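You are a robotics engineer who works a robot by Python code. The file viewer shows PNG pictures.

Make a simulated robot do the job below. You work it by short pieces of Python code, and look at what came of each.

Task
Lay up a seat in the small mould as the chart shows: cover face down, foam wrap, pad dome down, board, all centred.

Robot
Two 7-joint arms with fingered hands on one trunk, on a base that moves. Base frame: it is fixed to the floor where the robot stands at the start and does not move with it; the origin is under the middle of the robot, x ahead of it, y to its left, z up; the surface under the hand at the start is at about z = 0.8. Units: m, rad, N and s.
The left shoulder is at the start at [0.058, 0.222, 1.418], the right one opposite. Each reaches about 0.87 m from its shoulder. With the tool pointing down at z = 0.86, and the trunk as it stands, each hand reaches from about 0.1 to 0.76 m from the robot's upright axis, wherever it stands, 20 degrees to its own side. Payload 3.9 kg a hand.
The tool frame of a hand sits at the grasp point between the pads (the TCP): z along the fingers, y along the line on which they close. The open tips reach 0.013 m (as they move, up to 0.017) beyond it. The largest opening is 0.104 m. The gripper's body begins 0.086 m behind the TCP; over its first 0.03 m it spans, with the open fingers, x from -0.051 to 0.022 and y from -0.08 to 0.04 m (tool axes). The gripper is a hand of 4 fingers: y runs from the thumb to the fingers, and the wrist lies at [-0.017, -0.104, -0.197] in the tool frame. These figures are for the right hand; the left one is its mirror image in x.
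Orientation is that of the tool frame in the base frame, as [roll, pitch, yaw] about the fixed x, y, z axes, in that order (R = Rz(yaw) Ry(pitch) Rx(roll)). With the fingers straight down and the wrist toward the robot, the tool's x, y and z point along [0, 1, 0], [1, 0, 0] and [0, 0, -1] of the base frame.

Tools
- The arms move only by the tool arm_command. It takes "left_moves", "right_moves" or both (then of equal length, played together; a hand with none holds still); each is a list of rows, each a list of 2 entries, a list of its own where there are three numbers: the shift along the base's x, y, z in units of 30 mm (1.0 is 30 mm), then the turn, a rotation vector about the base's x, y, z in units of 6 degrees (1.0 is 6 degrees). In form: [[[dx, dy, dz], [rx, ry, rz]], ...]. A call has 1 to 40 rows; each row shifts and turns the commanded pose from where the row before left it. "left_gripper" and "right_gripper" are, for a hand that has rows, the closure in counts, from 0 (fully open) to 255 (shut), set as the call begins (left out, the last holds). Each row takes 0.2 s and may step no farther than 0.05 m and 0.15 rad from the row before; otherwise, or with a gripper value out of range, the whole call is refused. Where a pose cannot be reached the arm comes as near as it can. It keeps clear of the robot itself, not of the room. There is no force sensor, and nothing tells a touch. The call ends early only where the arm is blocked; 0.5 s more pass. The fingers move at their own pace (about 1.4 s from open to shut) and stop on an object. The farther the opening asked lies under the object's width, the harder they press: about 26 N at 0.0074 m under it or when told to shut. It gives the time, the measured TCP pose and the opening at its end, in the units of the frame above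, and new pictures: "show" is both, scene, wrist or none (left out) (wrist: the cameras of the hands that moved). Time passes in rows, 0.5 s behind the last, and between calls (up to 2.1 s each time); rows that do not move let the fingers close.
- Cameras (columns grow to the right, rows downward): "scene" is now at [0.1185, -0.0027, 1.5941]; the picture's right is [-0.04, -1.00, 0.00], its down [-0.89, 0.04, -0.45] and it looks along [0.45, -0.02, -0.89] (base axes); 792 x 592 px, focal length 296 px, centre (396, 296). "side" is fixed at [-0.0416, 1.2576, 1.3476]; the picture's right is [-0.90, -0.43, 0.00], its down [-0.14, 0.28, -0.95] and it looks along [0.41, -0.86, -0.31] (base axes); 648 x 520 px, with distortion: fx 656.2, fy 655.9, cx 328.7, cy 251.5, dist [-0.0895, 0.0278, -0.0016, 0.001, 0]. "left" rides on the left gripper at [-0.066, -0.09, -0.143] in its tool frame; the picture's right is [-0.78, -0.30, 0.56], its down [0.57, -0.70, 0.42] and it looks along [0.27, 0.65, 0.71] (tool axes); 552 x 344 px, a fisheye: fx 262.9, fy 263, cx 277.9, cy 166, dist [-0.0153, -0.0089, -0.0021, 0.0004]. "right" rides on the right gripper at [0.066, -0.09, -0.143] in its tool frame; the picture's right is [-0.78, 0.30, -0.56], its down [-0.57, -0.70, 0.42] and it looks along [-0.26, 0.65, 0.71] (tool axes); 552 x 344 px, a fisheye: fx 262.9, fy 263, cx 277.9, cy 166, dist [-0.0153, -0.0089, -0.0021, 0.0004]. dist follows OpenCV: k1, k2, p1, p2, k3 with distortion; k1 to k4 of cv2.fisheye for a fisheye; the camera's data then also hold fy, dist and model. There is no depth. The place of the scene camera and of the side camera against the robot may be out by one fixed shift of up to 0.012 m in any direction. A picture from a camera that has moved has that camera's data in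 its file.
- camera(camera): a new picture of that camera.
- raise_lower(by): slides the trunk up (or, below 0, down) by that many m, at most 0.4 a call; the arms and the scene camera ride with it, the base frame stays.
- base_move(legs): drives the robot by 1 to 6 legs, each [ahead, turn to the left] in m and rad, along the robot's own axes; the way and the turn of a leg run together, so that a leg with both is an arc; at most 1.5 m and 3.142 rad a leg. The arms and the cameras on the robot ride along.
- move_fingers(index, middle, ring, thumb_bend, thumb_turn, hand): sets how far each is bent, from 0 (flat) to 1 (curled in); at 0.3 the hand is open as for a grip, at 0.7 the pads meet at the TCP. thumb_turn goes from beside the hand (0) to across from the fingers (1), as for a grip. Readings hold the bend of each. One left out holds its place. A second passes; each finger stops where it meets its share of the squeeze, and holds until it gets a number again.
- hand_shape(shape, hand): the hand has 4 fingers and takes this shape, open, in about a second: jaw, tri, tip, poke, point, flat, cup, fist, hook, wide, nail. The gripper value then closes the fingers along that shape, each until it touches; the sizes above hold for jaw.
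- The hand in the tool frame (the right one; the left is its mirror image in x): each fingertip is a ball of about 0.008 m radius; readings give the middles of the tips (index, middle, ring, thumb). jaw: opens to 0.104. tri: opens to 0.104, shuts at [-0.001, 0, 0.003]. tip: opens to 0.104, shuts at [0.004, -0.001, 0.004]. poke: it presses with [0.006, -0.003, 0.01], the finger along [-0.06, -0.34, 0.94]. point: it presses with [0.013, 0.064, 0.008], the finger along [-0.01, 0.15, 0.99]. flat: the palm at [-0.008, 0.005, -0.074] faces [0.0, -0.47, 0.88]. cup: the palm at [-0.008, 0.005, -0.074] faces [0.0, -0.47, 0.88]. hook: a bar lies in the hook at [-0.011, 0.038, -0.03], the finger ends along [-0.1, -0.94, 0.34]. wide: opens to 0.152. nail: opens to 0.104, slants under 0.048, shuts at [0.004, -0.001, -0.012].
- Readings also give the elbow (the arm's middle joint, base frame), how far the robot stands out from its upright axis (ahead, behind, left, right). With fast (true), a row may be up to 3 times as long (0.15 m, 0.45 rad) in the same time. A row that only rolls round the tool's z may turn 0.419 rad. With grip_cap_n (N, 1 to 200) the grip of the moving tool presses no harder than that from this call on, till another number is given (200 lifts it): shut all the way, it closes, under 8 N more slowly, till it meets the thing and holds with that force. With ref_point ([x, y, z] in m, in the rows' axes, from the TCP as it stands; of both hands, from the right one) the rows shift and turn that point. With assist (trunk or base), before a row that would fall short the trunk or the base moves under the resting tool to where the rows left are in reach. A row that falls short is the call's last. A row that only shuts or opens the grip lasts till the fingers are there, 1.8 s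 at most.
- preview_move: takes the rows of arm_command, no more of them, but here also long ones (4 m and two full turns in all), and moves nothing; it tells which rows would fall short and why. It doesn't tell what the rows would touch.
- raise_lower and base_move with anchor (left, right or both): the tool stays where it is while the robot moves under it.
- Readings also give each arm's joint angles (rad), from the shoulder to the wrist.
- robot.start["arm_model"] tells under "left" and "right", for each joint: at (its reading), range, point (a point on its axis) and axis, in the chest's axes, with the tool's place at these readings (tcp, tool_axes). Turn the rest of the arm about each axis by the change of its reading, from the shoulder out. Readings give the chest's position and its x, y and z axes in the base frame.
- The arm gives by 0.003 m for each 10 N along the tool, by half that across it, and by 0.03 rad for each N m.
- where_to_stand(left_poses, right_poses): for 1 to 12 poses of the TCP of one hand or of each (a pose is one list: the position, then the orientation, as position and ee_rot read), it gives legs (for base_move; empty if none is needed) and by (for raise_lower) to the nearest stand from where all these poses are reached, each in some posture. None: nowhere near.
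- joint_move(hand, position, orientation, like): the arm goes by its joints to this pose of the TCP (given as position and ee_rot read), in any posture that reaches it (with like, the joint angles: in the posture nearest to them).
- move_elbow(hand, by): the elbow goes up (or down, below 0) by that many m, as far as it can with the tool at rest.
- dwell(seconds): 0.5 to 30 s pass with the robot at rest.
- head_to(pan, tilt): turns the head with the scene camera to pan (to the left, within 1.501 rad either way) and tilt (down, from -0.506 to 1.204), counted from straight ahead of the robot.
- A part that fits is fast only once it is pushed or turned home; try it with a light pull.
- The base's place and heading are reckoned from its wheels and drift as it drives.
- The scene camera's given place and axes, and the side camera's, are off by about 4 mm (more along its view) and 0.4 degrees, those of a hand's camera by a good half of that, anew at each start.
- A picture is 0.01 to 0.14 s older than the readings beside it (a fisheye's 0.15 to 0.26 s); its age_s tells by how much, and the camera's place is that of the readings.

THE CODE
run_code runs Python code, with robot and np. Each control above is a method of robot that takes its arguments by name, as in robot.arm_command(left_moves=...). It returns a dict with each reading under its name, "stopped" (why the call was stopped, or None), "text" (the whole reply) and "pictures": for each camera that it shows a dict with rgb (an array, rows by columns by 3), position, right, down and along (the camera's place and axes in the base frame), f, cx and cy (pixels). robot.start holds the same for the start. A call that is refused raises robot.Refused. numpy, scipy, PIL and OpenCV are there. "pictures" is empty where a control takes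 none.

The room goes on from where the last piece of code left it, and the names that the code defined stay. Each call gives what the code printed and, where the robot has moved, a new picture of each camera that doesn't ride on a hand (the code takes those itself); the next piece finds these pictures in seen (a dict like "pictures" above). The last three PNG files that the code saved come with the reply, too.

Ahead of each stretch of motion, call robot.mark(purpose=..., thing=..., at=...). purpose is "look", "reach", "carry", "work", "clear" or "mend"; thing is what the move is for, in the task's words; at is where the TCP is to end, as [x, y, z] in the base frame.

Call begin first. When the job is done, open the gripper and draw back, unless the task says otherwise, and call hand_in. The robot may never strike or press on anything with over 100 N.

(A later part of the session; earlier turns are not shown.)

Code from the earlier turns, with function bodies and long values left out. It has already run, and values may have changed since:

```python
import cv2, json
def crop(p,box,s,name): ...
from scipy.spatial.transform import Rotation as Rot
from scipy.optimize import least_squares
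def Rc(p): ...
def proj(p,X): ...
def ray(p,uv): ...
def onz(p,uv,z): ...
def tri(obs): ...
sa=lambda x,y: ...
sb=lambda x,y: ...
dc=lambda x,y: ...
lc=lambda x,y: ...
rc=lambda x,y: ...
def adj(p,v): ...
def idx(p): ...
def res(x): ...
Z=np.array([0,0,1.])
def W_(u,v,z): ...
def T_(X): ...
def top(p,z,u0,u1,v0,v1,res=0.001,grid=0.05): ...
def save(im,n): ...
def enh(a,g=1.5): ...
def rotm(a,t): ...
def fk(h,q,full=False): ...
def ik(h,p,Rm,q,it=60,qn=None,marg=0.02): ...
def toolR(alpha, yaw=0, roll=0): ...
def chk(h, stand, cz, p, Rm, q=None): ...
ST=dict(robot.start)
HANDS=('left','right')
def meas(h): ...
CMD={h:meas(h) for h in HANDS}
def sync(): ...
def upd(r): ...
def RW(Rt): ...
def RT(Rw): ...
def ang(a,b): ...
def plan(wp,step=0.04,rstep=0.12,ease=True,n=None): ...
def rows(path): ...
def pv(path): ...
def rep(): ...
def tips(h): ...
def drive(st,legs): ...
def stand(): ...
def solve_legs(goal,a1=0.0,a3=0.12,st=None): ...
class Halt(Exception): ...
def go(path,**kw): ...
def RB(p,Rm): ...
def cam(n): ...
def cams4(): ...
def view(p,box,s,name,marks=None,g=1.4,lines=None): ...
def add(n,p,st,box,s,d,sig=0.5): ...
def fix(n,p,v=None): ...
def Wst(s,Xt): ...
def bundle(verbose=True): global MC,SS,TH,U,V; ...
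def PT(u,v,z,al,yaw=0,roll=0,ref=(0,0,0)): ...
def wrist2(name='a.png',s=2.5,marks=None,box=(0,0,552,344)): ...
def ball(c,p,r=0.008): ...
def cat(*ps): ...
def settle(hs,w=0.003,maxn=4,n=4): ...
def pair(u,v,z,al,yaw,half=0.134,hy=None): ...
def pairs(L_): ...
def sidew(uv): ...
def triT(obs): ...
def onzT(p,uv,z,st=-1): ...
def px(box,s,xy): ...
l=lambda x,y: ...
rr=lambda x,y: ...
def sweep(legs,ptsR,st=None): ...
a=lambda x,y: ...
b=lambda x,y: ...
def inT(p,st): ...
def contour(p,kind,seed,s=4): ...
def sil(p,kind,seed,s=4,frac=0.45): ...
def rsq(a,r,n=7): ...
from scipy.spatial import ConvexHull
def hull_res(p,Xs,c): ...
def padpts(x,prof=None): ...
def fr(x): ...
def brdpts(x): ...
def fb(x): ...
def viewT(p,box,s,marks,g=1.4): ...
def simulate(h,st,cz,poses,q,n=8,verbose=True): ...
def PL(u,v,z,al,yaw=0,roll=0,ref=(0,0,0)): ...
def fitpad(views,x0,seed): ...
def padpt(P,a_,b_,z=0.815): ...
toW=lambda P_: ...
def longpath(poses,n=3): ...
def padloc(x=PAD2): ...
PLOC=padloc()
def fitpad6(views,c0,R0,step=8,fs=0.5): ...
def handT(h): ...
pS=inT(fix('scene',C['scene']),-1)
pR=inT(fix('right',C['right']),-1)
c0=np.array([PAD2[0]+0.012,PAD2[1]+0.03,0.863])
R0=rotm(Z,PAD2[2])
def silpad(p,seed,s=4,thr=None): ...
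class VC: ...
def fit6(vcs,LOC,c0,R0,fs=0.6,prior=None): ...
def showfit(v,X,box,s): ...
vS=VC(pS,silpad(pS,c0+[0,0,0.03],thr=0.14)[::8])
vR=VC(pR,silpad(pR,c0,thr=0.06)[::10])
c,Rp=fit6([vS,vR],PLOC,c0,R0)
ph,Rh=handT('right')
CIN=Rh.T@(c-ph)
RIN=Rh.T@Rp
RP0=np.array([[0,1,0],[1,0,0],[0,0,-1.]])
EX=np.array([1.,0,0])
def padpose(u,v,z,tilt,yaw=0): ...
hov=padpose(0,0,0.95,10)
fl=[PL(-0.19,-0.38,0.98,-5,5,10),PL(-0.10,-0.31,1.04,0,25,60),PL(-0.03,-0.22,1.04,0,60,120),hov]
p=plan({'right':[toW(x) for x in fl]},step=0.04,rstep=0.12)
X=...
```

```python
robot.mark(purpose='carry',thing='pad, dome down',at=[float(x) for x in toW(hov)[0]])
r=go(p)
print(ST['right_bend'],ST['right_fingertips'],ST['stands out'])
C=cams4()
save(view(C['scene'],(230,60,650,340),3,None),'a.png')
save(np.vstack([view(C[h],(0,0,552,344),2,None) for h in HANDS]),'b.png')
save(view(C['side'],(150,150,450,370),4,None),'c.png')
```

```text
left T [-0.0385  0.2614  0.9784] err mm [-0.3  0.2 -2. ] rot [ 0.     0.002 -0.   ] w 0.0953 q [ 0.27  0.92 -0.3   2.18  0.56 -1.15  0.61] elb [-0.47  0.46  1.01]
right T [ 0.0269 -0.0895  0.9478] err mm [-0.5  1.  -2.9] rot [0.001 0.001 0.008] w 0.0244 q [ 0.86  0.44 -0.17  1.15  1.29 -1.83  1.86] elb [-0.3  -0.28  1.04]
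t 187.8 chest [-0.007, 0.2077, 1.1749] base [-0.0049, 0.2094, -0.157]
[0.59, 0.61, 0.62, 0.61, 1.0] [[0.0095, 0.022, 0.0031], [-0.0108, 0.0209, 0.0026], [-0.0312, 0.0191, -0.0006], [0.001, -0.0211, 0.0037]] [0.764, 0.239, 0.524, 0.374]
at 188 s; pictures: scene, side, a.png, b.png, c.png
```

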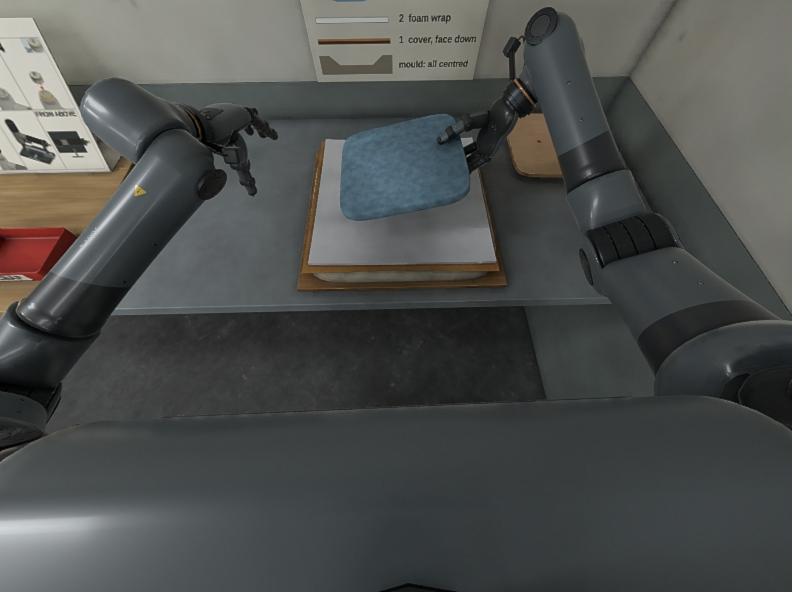

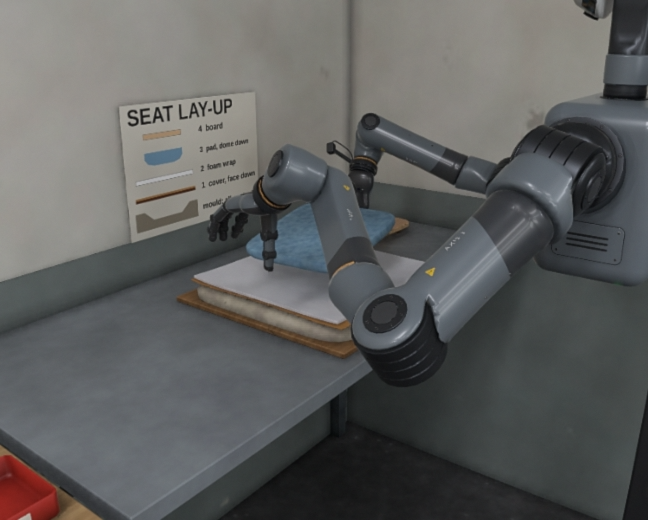

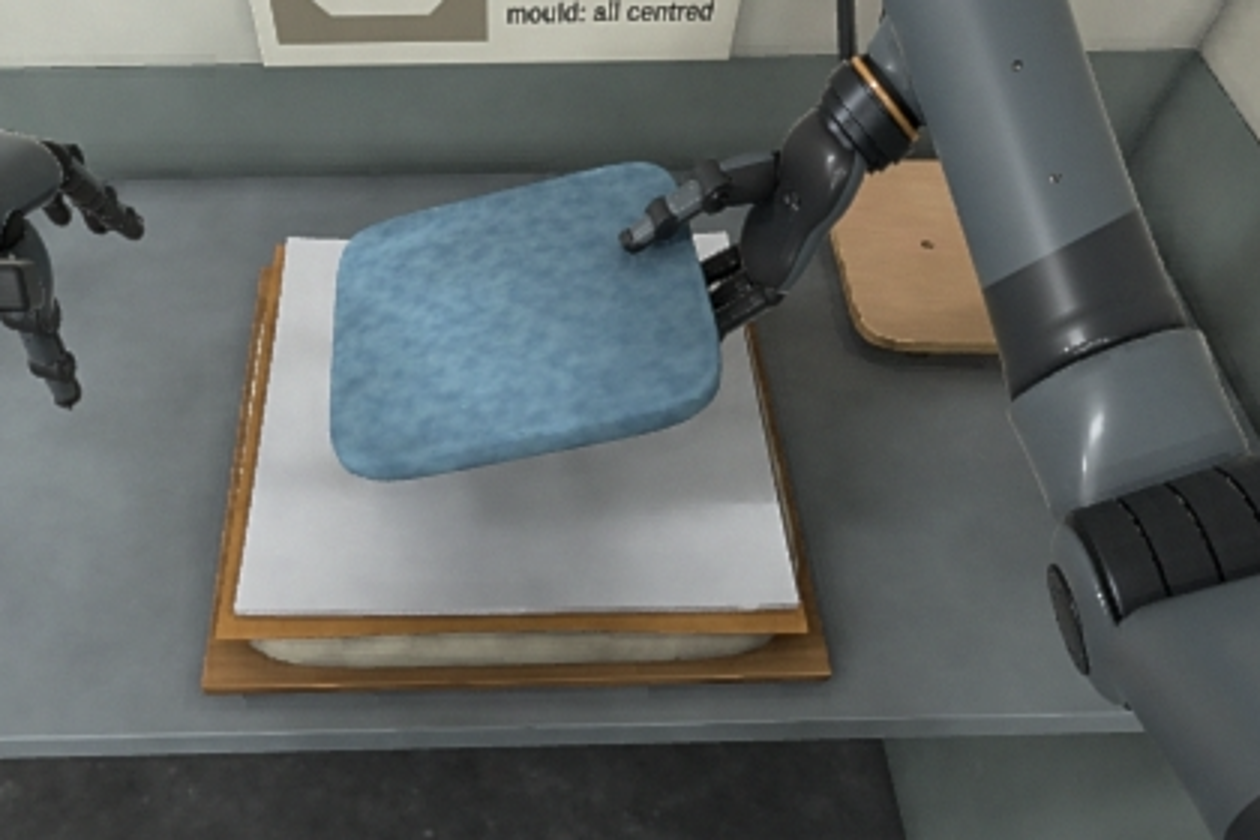

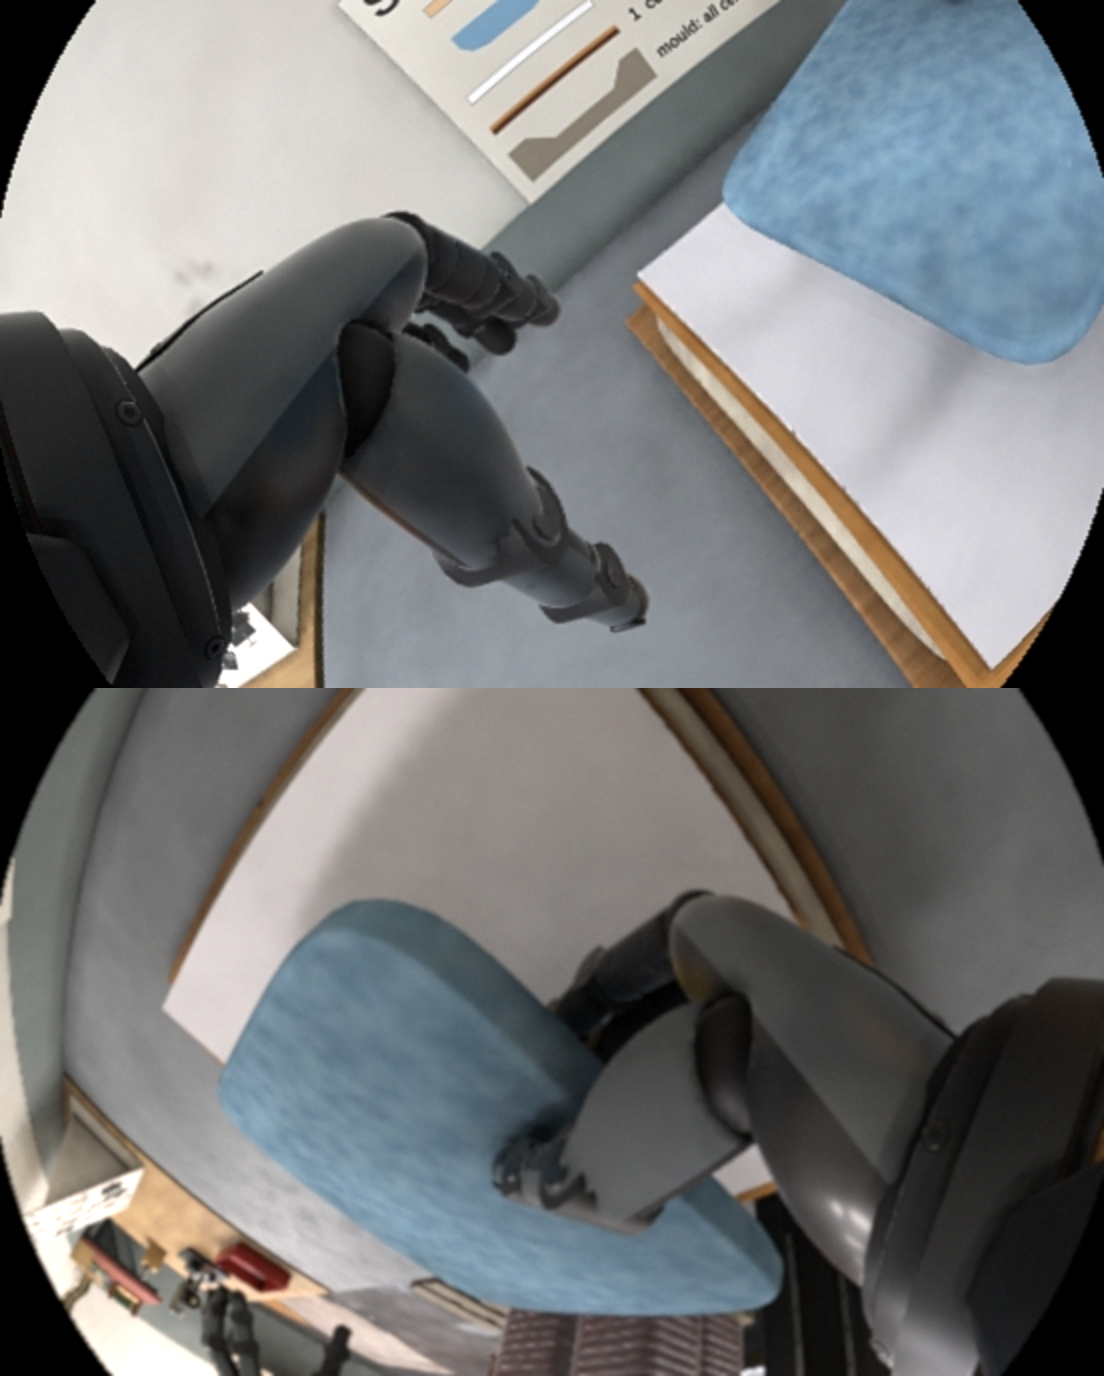

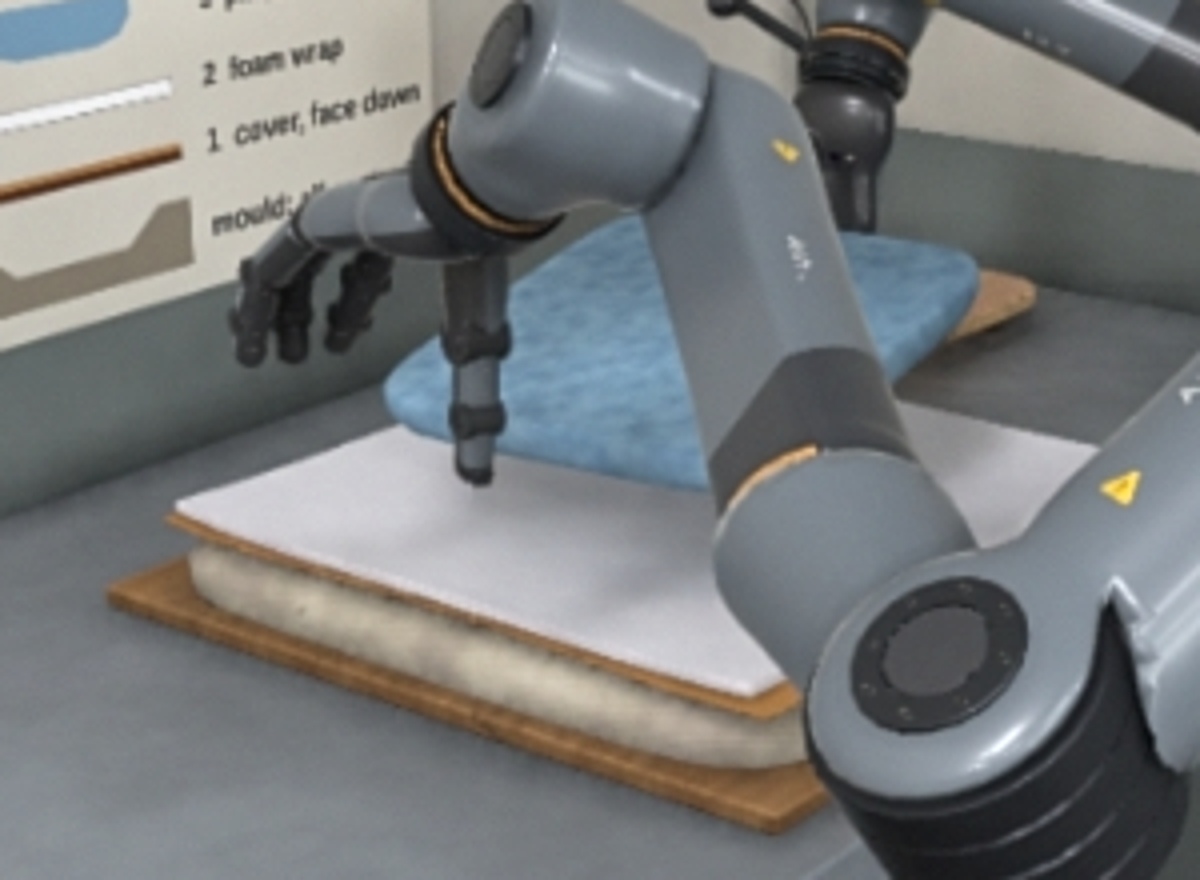

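```python
def TV(C): return {n:inT(fix(n,C[n]),0 if n=='side' else -1) for n in C}
P=TV(C)
ph,Rh=handT('right');c0=ph+Rh@CIN;R0=Rh@RIN
vS=VC(P['scene'],silpad(P['scene'],c0,thr=0.10)[::8])
vR=VC(P['right'],silpad(P['right'],c0+[0.06,0,0],thr=0.08)[::10])
vL=VC(P['left'],silpad(P['left'],c0+[0,0.08,-0.015],thr=0.11)[::10])
c,Rp=fit6([vS,vR,vL],PLOC,c0,R0)
print(c,Rot.from_matrix(Rp@RP0.T).as_euler('xyz',degrees=True))
print('in hand',Rh.T@(c-ph),(Rh.T@Rp).round(3))
X=PLOC@Rp.T+c
save(showfit(vS,X,(300,90,520,250),5),'a.png');save(np.vstack([showfit(v,X,(0,0,552,344),2) for v in (vL,vR)]),'b.png')
save(viewT(P['side'],(150,150,450,370),4,X),'c.png')
```

```text
inl 0.86 rms 0.53 max out 1.5
  inl 0.41 rms 0.8 max out 20.7
  inl 0.69 rms 0.69 max out 2.2
[-0.0001  0.      0.9457] [-12.226    2.111    1.8613]
in hand [-0.0092 -0.0185  0.0912] [[ 0.152  0.987 -0.054]
 [-0.012  0.056  0.998]
 [ 0.988 -0.151  0.02 ]]
at 188 s; pictures: a.png, b.png, c.png
```

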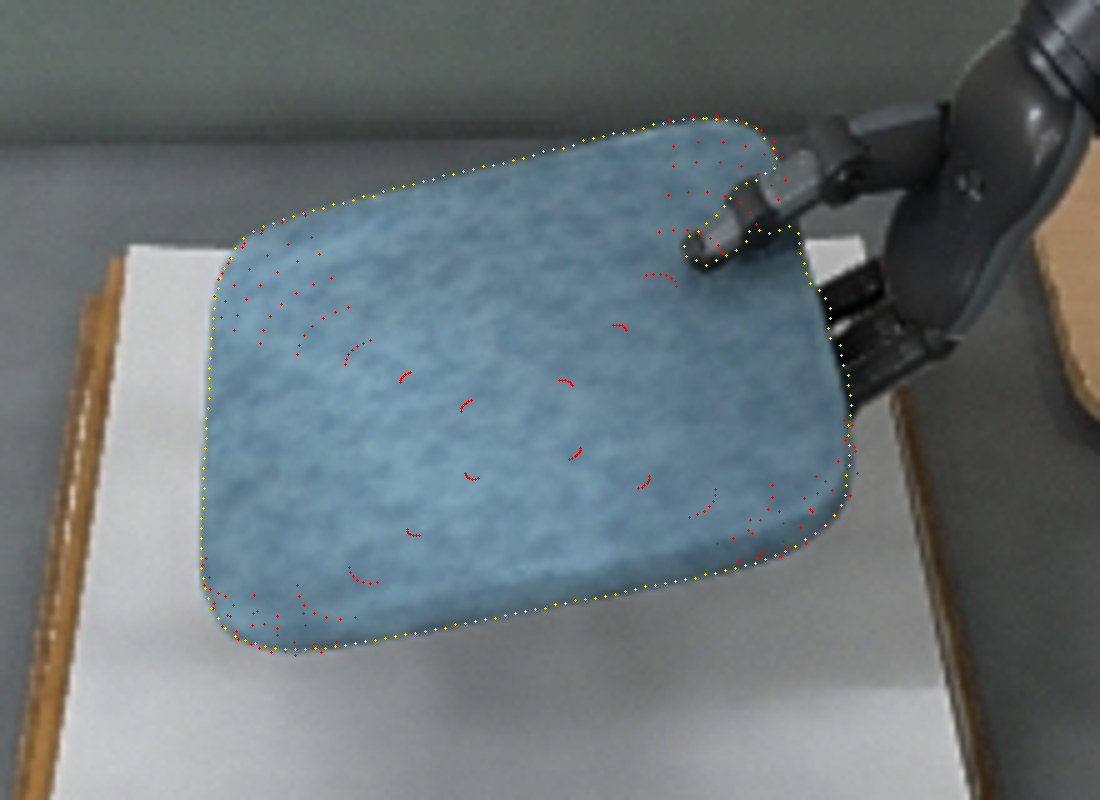

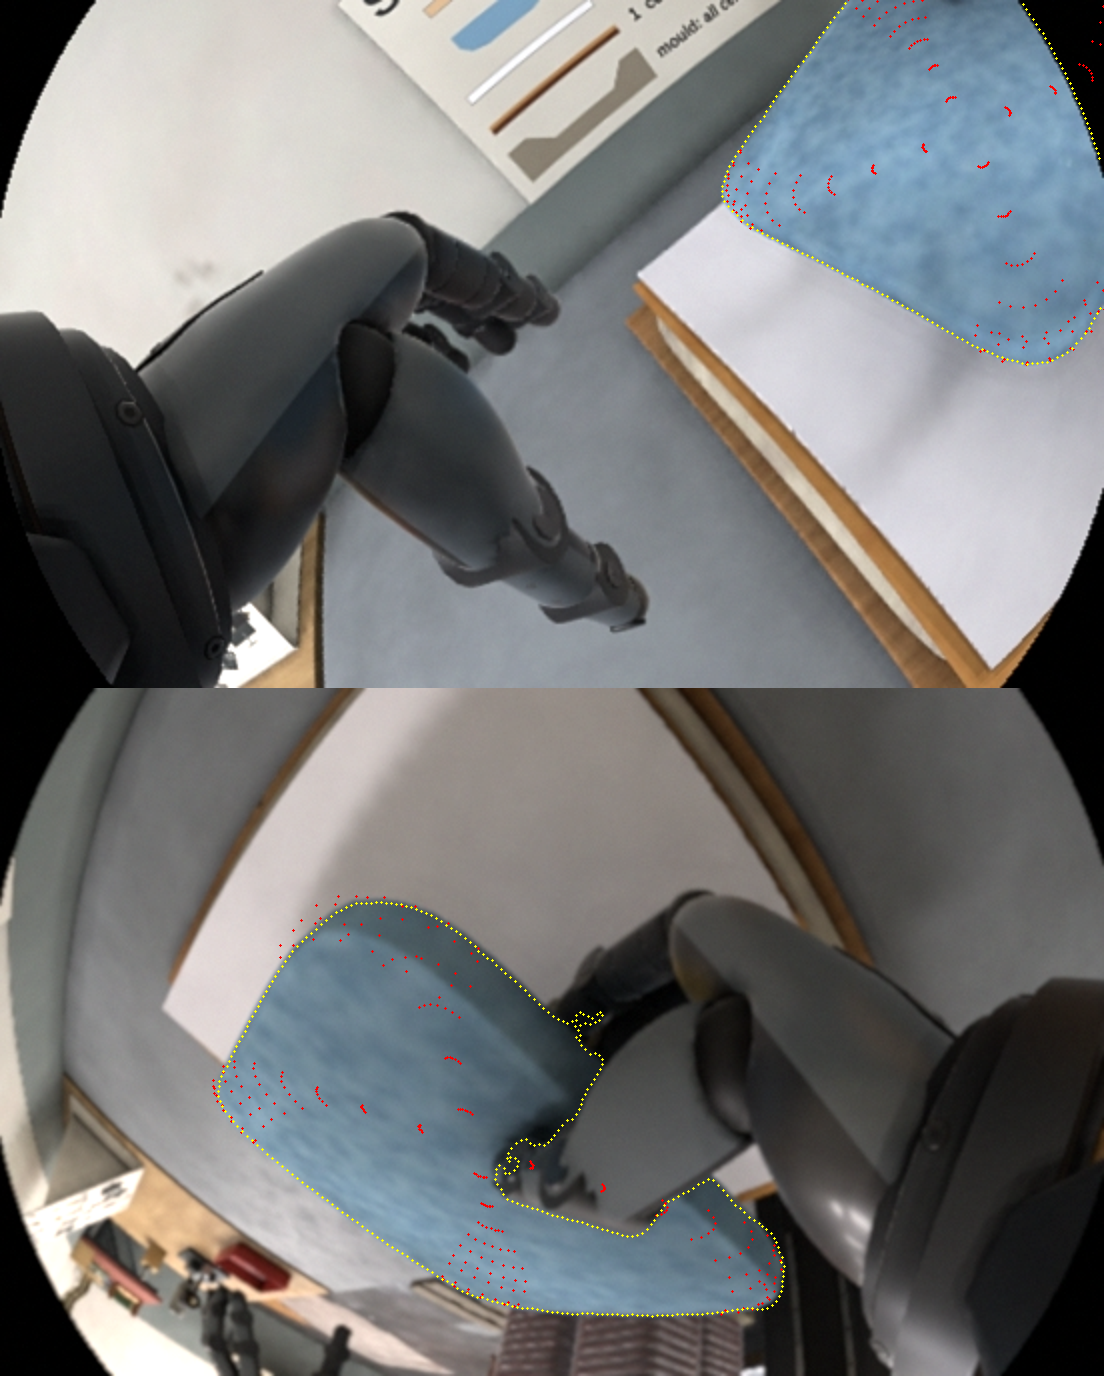

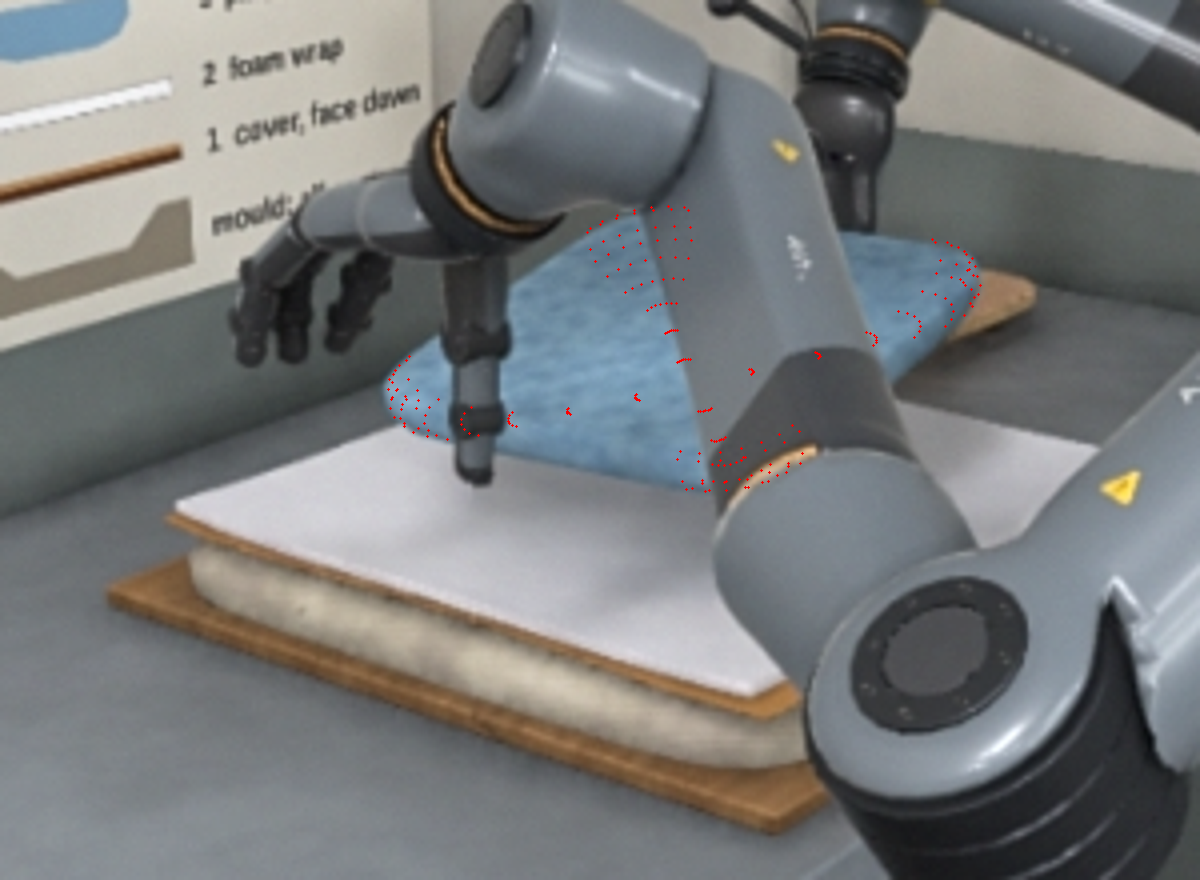

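```python
CIN=Rh.T@(c-ph);RIN=Rh.T@Rp
def errT(h):
    p,R=meas(h);pc,Rc_=CMD[h];return T_(p)-T_(pc),RT(R)@RT(Rc_).T
def comp(h,P_):
    dp,dR=errT(h);return (P_[0]-dp,dR.T@P_[1])
r1=comp('right',padpose(0,0.008,0.925,15));r2=comp('right',padpose(0,0.010,0.900,16));r3=comp('right',padpose(0,0.010,0.892,16))
X=PLOC@(rotm(EX,-np.radians(16))@RP0).T+[0,0.01,0.892];print('lowest',X[X[:,2].argmin()],r3[0])
l1=PL(-0.015,0.17,0.96,84,1);l2=PL(0,0.116,0.905,89,5.4);l3=PL(0,0.1135,0.878,89,5.4)
p=plan({'right':[toW(x) for x in (r1,r2,r3)],'left':[toW(x) for x in (l1,l2,l3)]},step=0.022,rstep=0.08)
pv(p)
```

```text
lowest [0.0718 0.0935 0.8341] [ 0.0245 -0.081   0.9039]
11 rows: every row is in reach
left fingertips at the last pose, as now bent (base frame): [[0.684, 0.178, 0.875], [0.689, 0.201, 0.874], [0.691, 0.224, 0.878], [0.568, 0.199, 0.875]]
right fingertips at the last pose, as now bent (base frame): [[0.629, -0.004, 0.88], [0.609, -0.004, 0.88], [0.589, -0.007, 0.882], [0.619, 0.008, 0.921]]
at 191 s; pictures: scene, side
```

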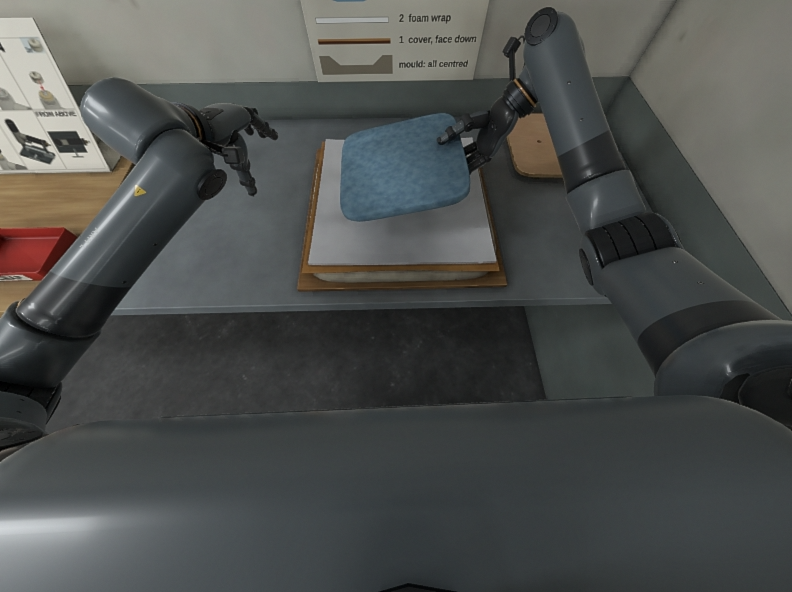

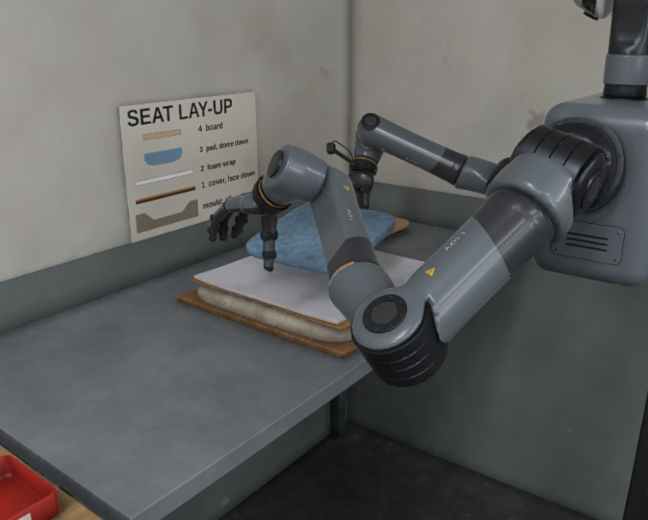

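```python
robot.mark(purpose='carry',thing='pad, dome down',at=[float(x) for x in toW(r3)[0]])
r=go(p)
print(tips('left').round(4),tips('right').round(4),ST['left_bend'],ST['right_bend'])
C=cams4();P=TV(C)
save(view(C['scene'],(270,80,570,310),4,None),'a.png')
save(np.vstack([view(C[h],(0,0,552,344),2,None) for h in HANDS]),'b.png')
save(view(C['side'],(150,150,450,370),4,None),'c.png')
```

```text
left T [0.0008 0.1142 0.8785] err mm [0.8 0.7 0.5] rot [ 0.003 -0.002 -0.   ] w 0.0941 q [ 0.65  0.52 -0.77  1.74  0.27 -1.44  1.02] elb [-0.36  0.35  0.99]
right T [ 0.0252 -0.08    0.902 ] err mm [ 0.7  1.  -1.9] rot [ 0.001 -0.004  0.004] w 0.0241 q [ 0.78  0.42 -0.23  1.21  1.2  -1.72  1.86] elb [-0.32 -0.28  1.01]
t 194.0 chest [-0.0069, 0.2077, 1.1753] base [-0.0049, 0.2094, -0.157]
[[ 0.0603  0.1079  0.8773]
 [ 0.0589  0.1306  0.8758]
 [ 0.0576  0.1547  0.8799]
 [-0.0583  0.1086  0.8763]] [[ 0.0353 -0.0813  0.8803]
 [ 0.0154 -0.0852  0.8811]
 [-0.0043 -0.0905  0.8826]
 [ 0.0235 -0.0709  0.9216]] [0.3, 0.3, 0.3, 0.36, 0.98] [0.6, 0.6, 0.61, 0.61, 1.0]
at 195 s; pictures: scene, side, a.png, b.png, c.png
```

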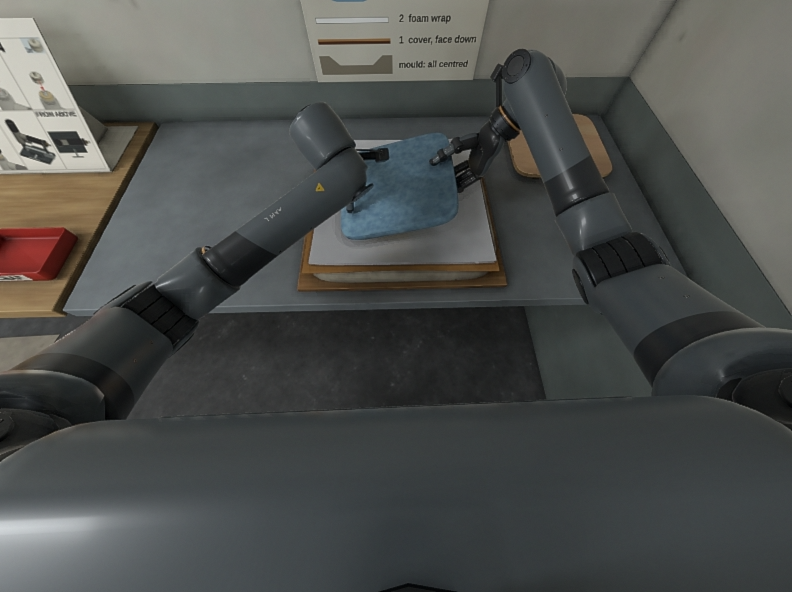

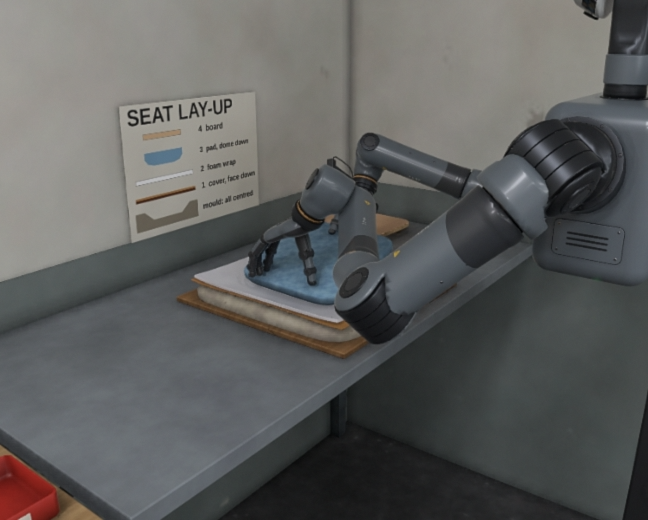

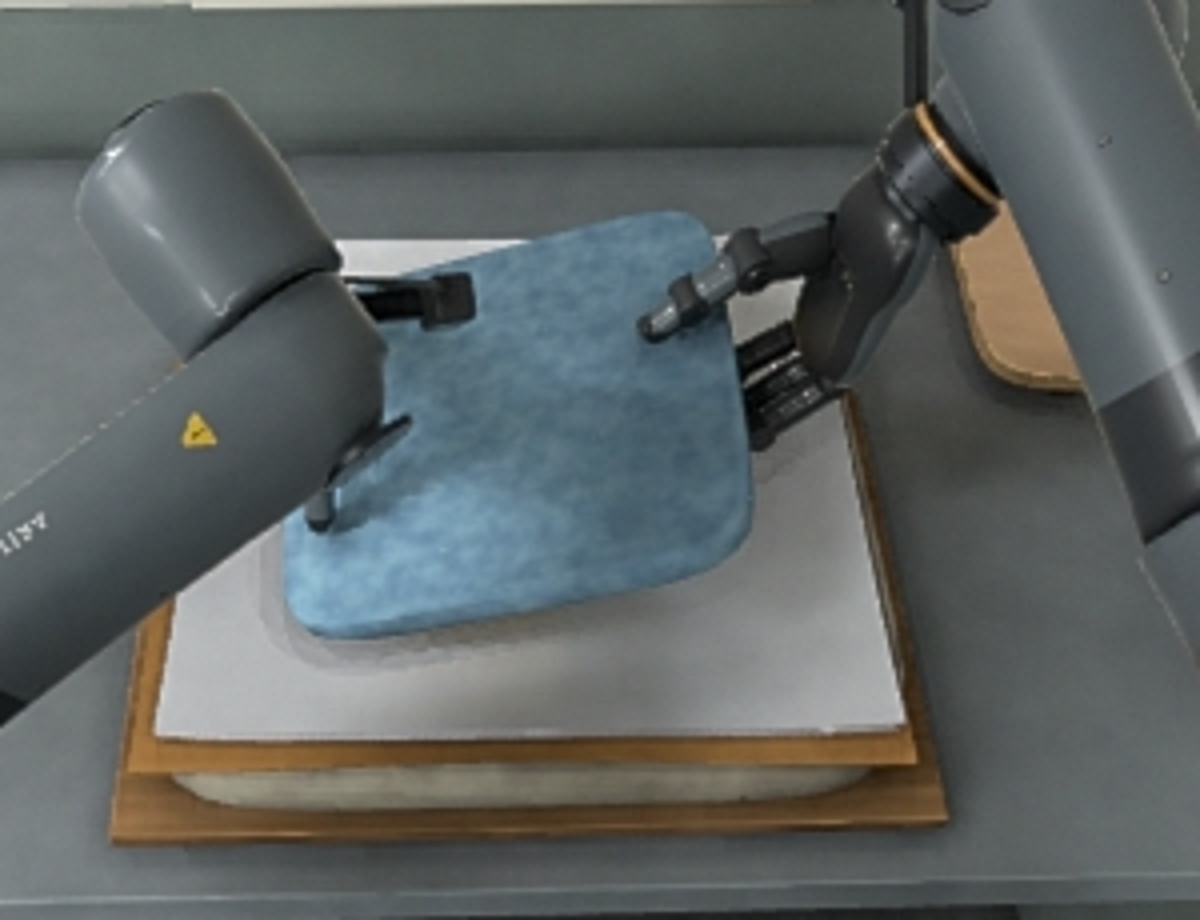

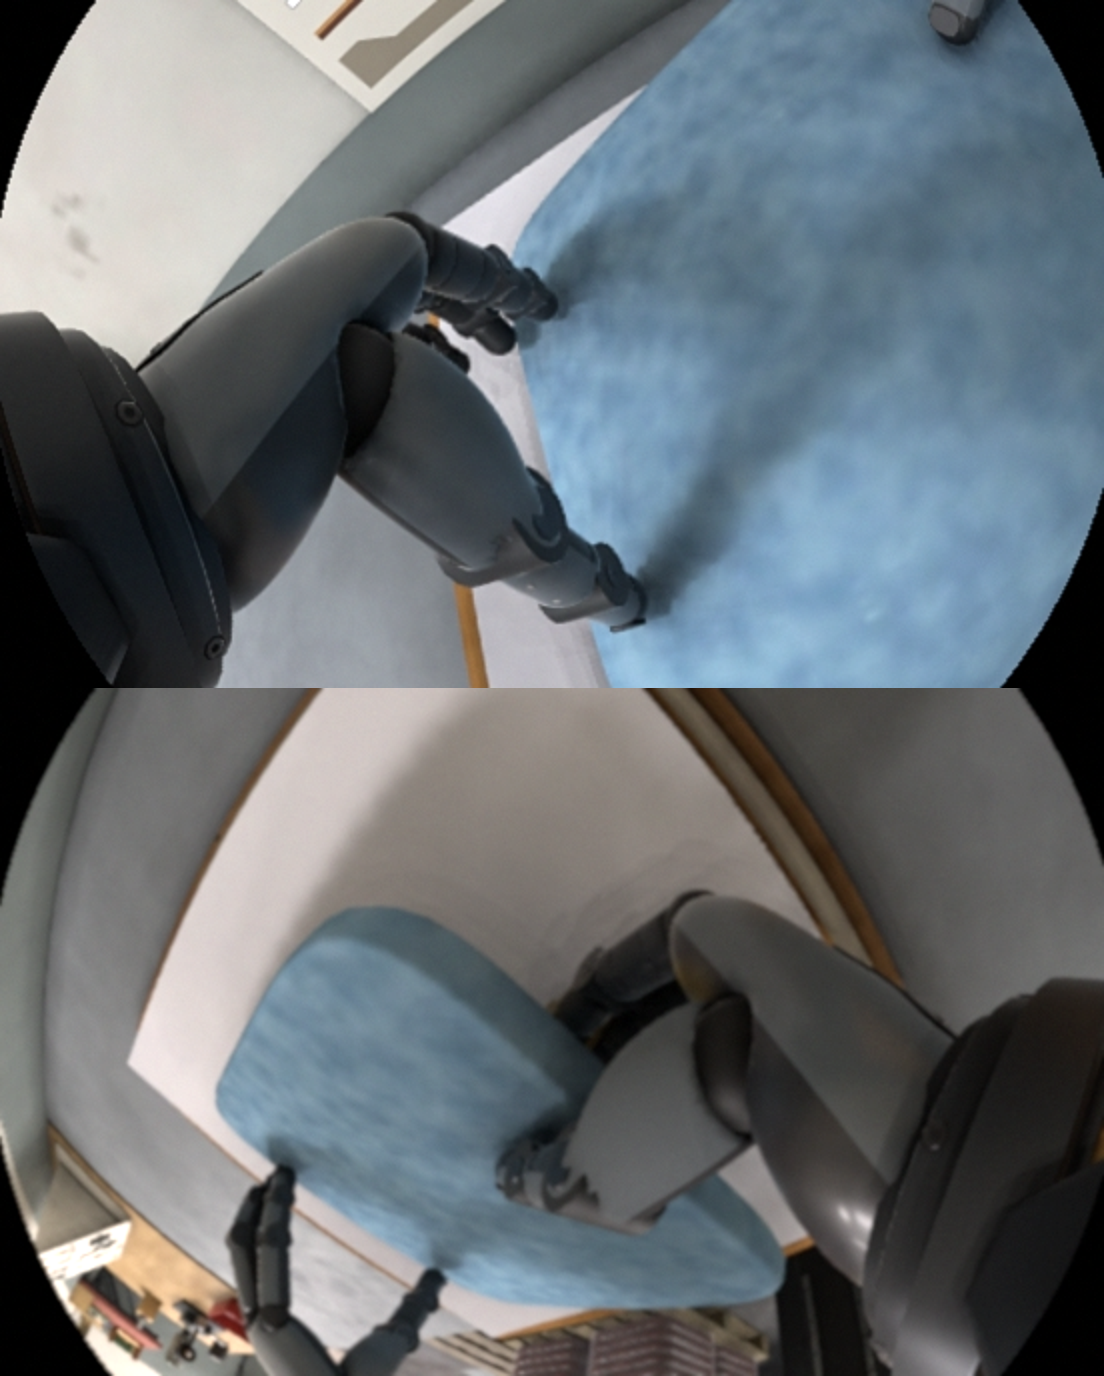

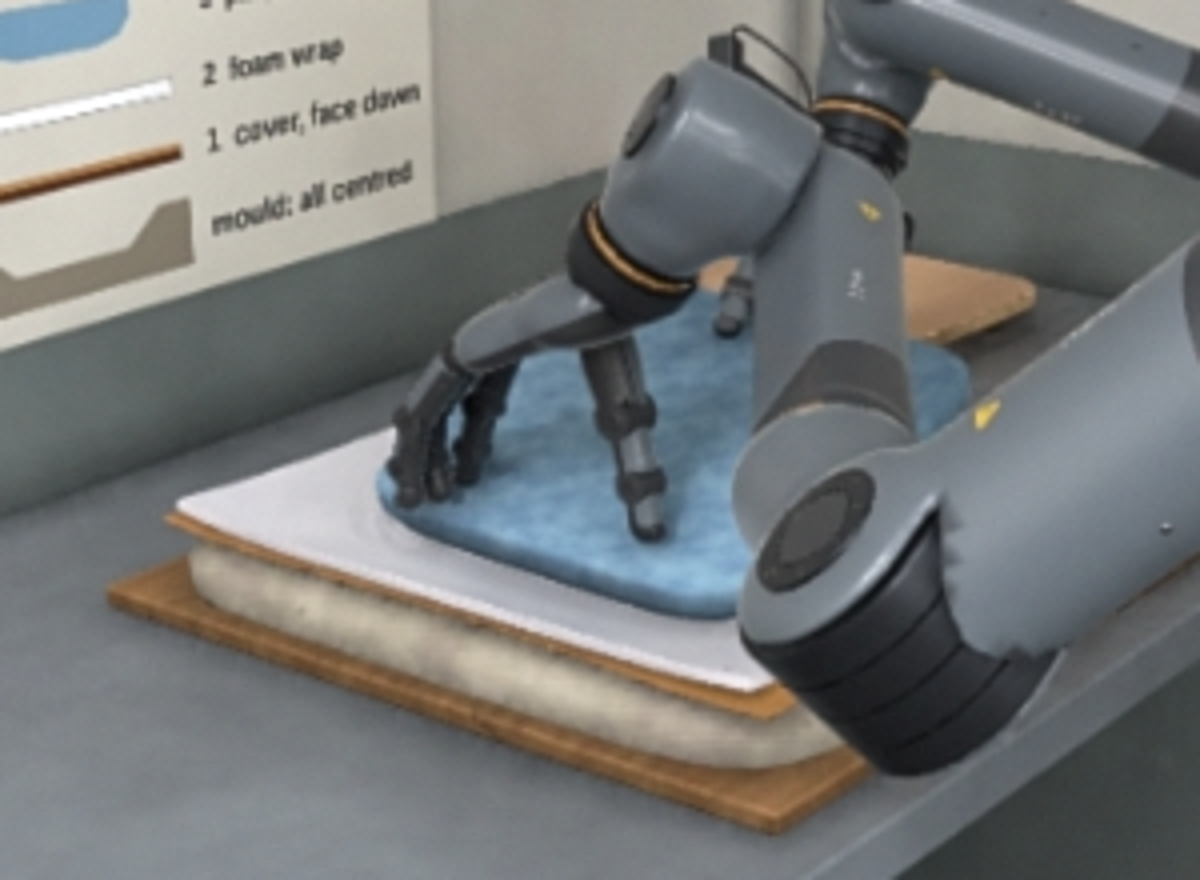

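```python
ph,Rh=handT('right');c0=ph+Rh@CIN;R0=Rh@RIN
print(c0,Rot.from_matrix(R0@RP0.T).as_euler('xyz',degrees=True))
vS=VC(P['scene'],silpad(P['scene'],c0+[-0.03,-0.02,0],thr=0.10)[::8])
vR=VC(P['right'],silpad(P['right'],c0+[0.06,0,0],thr=0.08)[::10])
vL=VC(P['left'],silpad(P['left'],c0+[0,0.05,-0.015],thr=0.11)[::10])
vD=VC(P['side'],silpad(P['side'],c0+[0,0.08,-0.02],thr=0.11)[::6])
c,Rp=fit6([vS,vR,vD],PLOC,c0,R0)
print(c,Rot.from_matrix(Rp@RP0.T).as_euler('xyz',degrees=True))
print('in hand',Rh.T@(c-ph),(Rh.T@Rp).round(3))
print('left tips in pad',((tips('left')-c)@Rp).round(4));print('right tips in pad',((tips('right')-c)@Rp).round(4))
print(ST['left_fingertips'])
X=PLOC@Rp.T+c
save(showfit(vS,X,(300,110,520,270),5),'a.png');save(np.vstack([showfit(v,X,(0,0,552,344),2) for v in (vL,vR)]),'b.png')
save(showfit(vD,X,(220,200,420,340),6),'c.png')
```

```text
[0.0017 0.0101 0.8929] [-16.0137  -0.3036  -0.2591]
  inl 0.33 rms 1.25 max out 1.6
  inl 0.44 rms 0.72 max out 52.7
  inl 0.21 rms 0.88 max out -0.0
[-0.0035  0.0084  0.8915] [-14.9909  -2.3511   0.2359]
in hand [-0.0147 -0.0171  0.0908] [[ 0.154  0.988 -0.015]
 [-0.03   0.019  0.999]
 [ 0.988 -0.153  0.032]]
left tips in pad [[ 0.1002  0.0635 -0.0094]
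 [ 0.1225  0.0622 -0.0139]
 [ 0.1447  0.0612 -0.0241]
 [ 0.1004 -0.055  -0.0135]]
right tips in pad [[-0.0836  0.0379  0.0356]
 [-0.0876  0.0181  0.0351]
 [-0.0933 -0.0016  0.0342]
 [-0.0842  0.0278 -0.0074]]
[[-0.0119, 0.0586, 0.0023], [0.0109, 0.0593, 0.0039], [0.035, 0.0604, -0.0001], [0.0, -0.0594, 0.001]]
at 195 s; pictures: a.png, b.png, c.png
```

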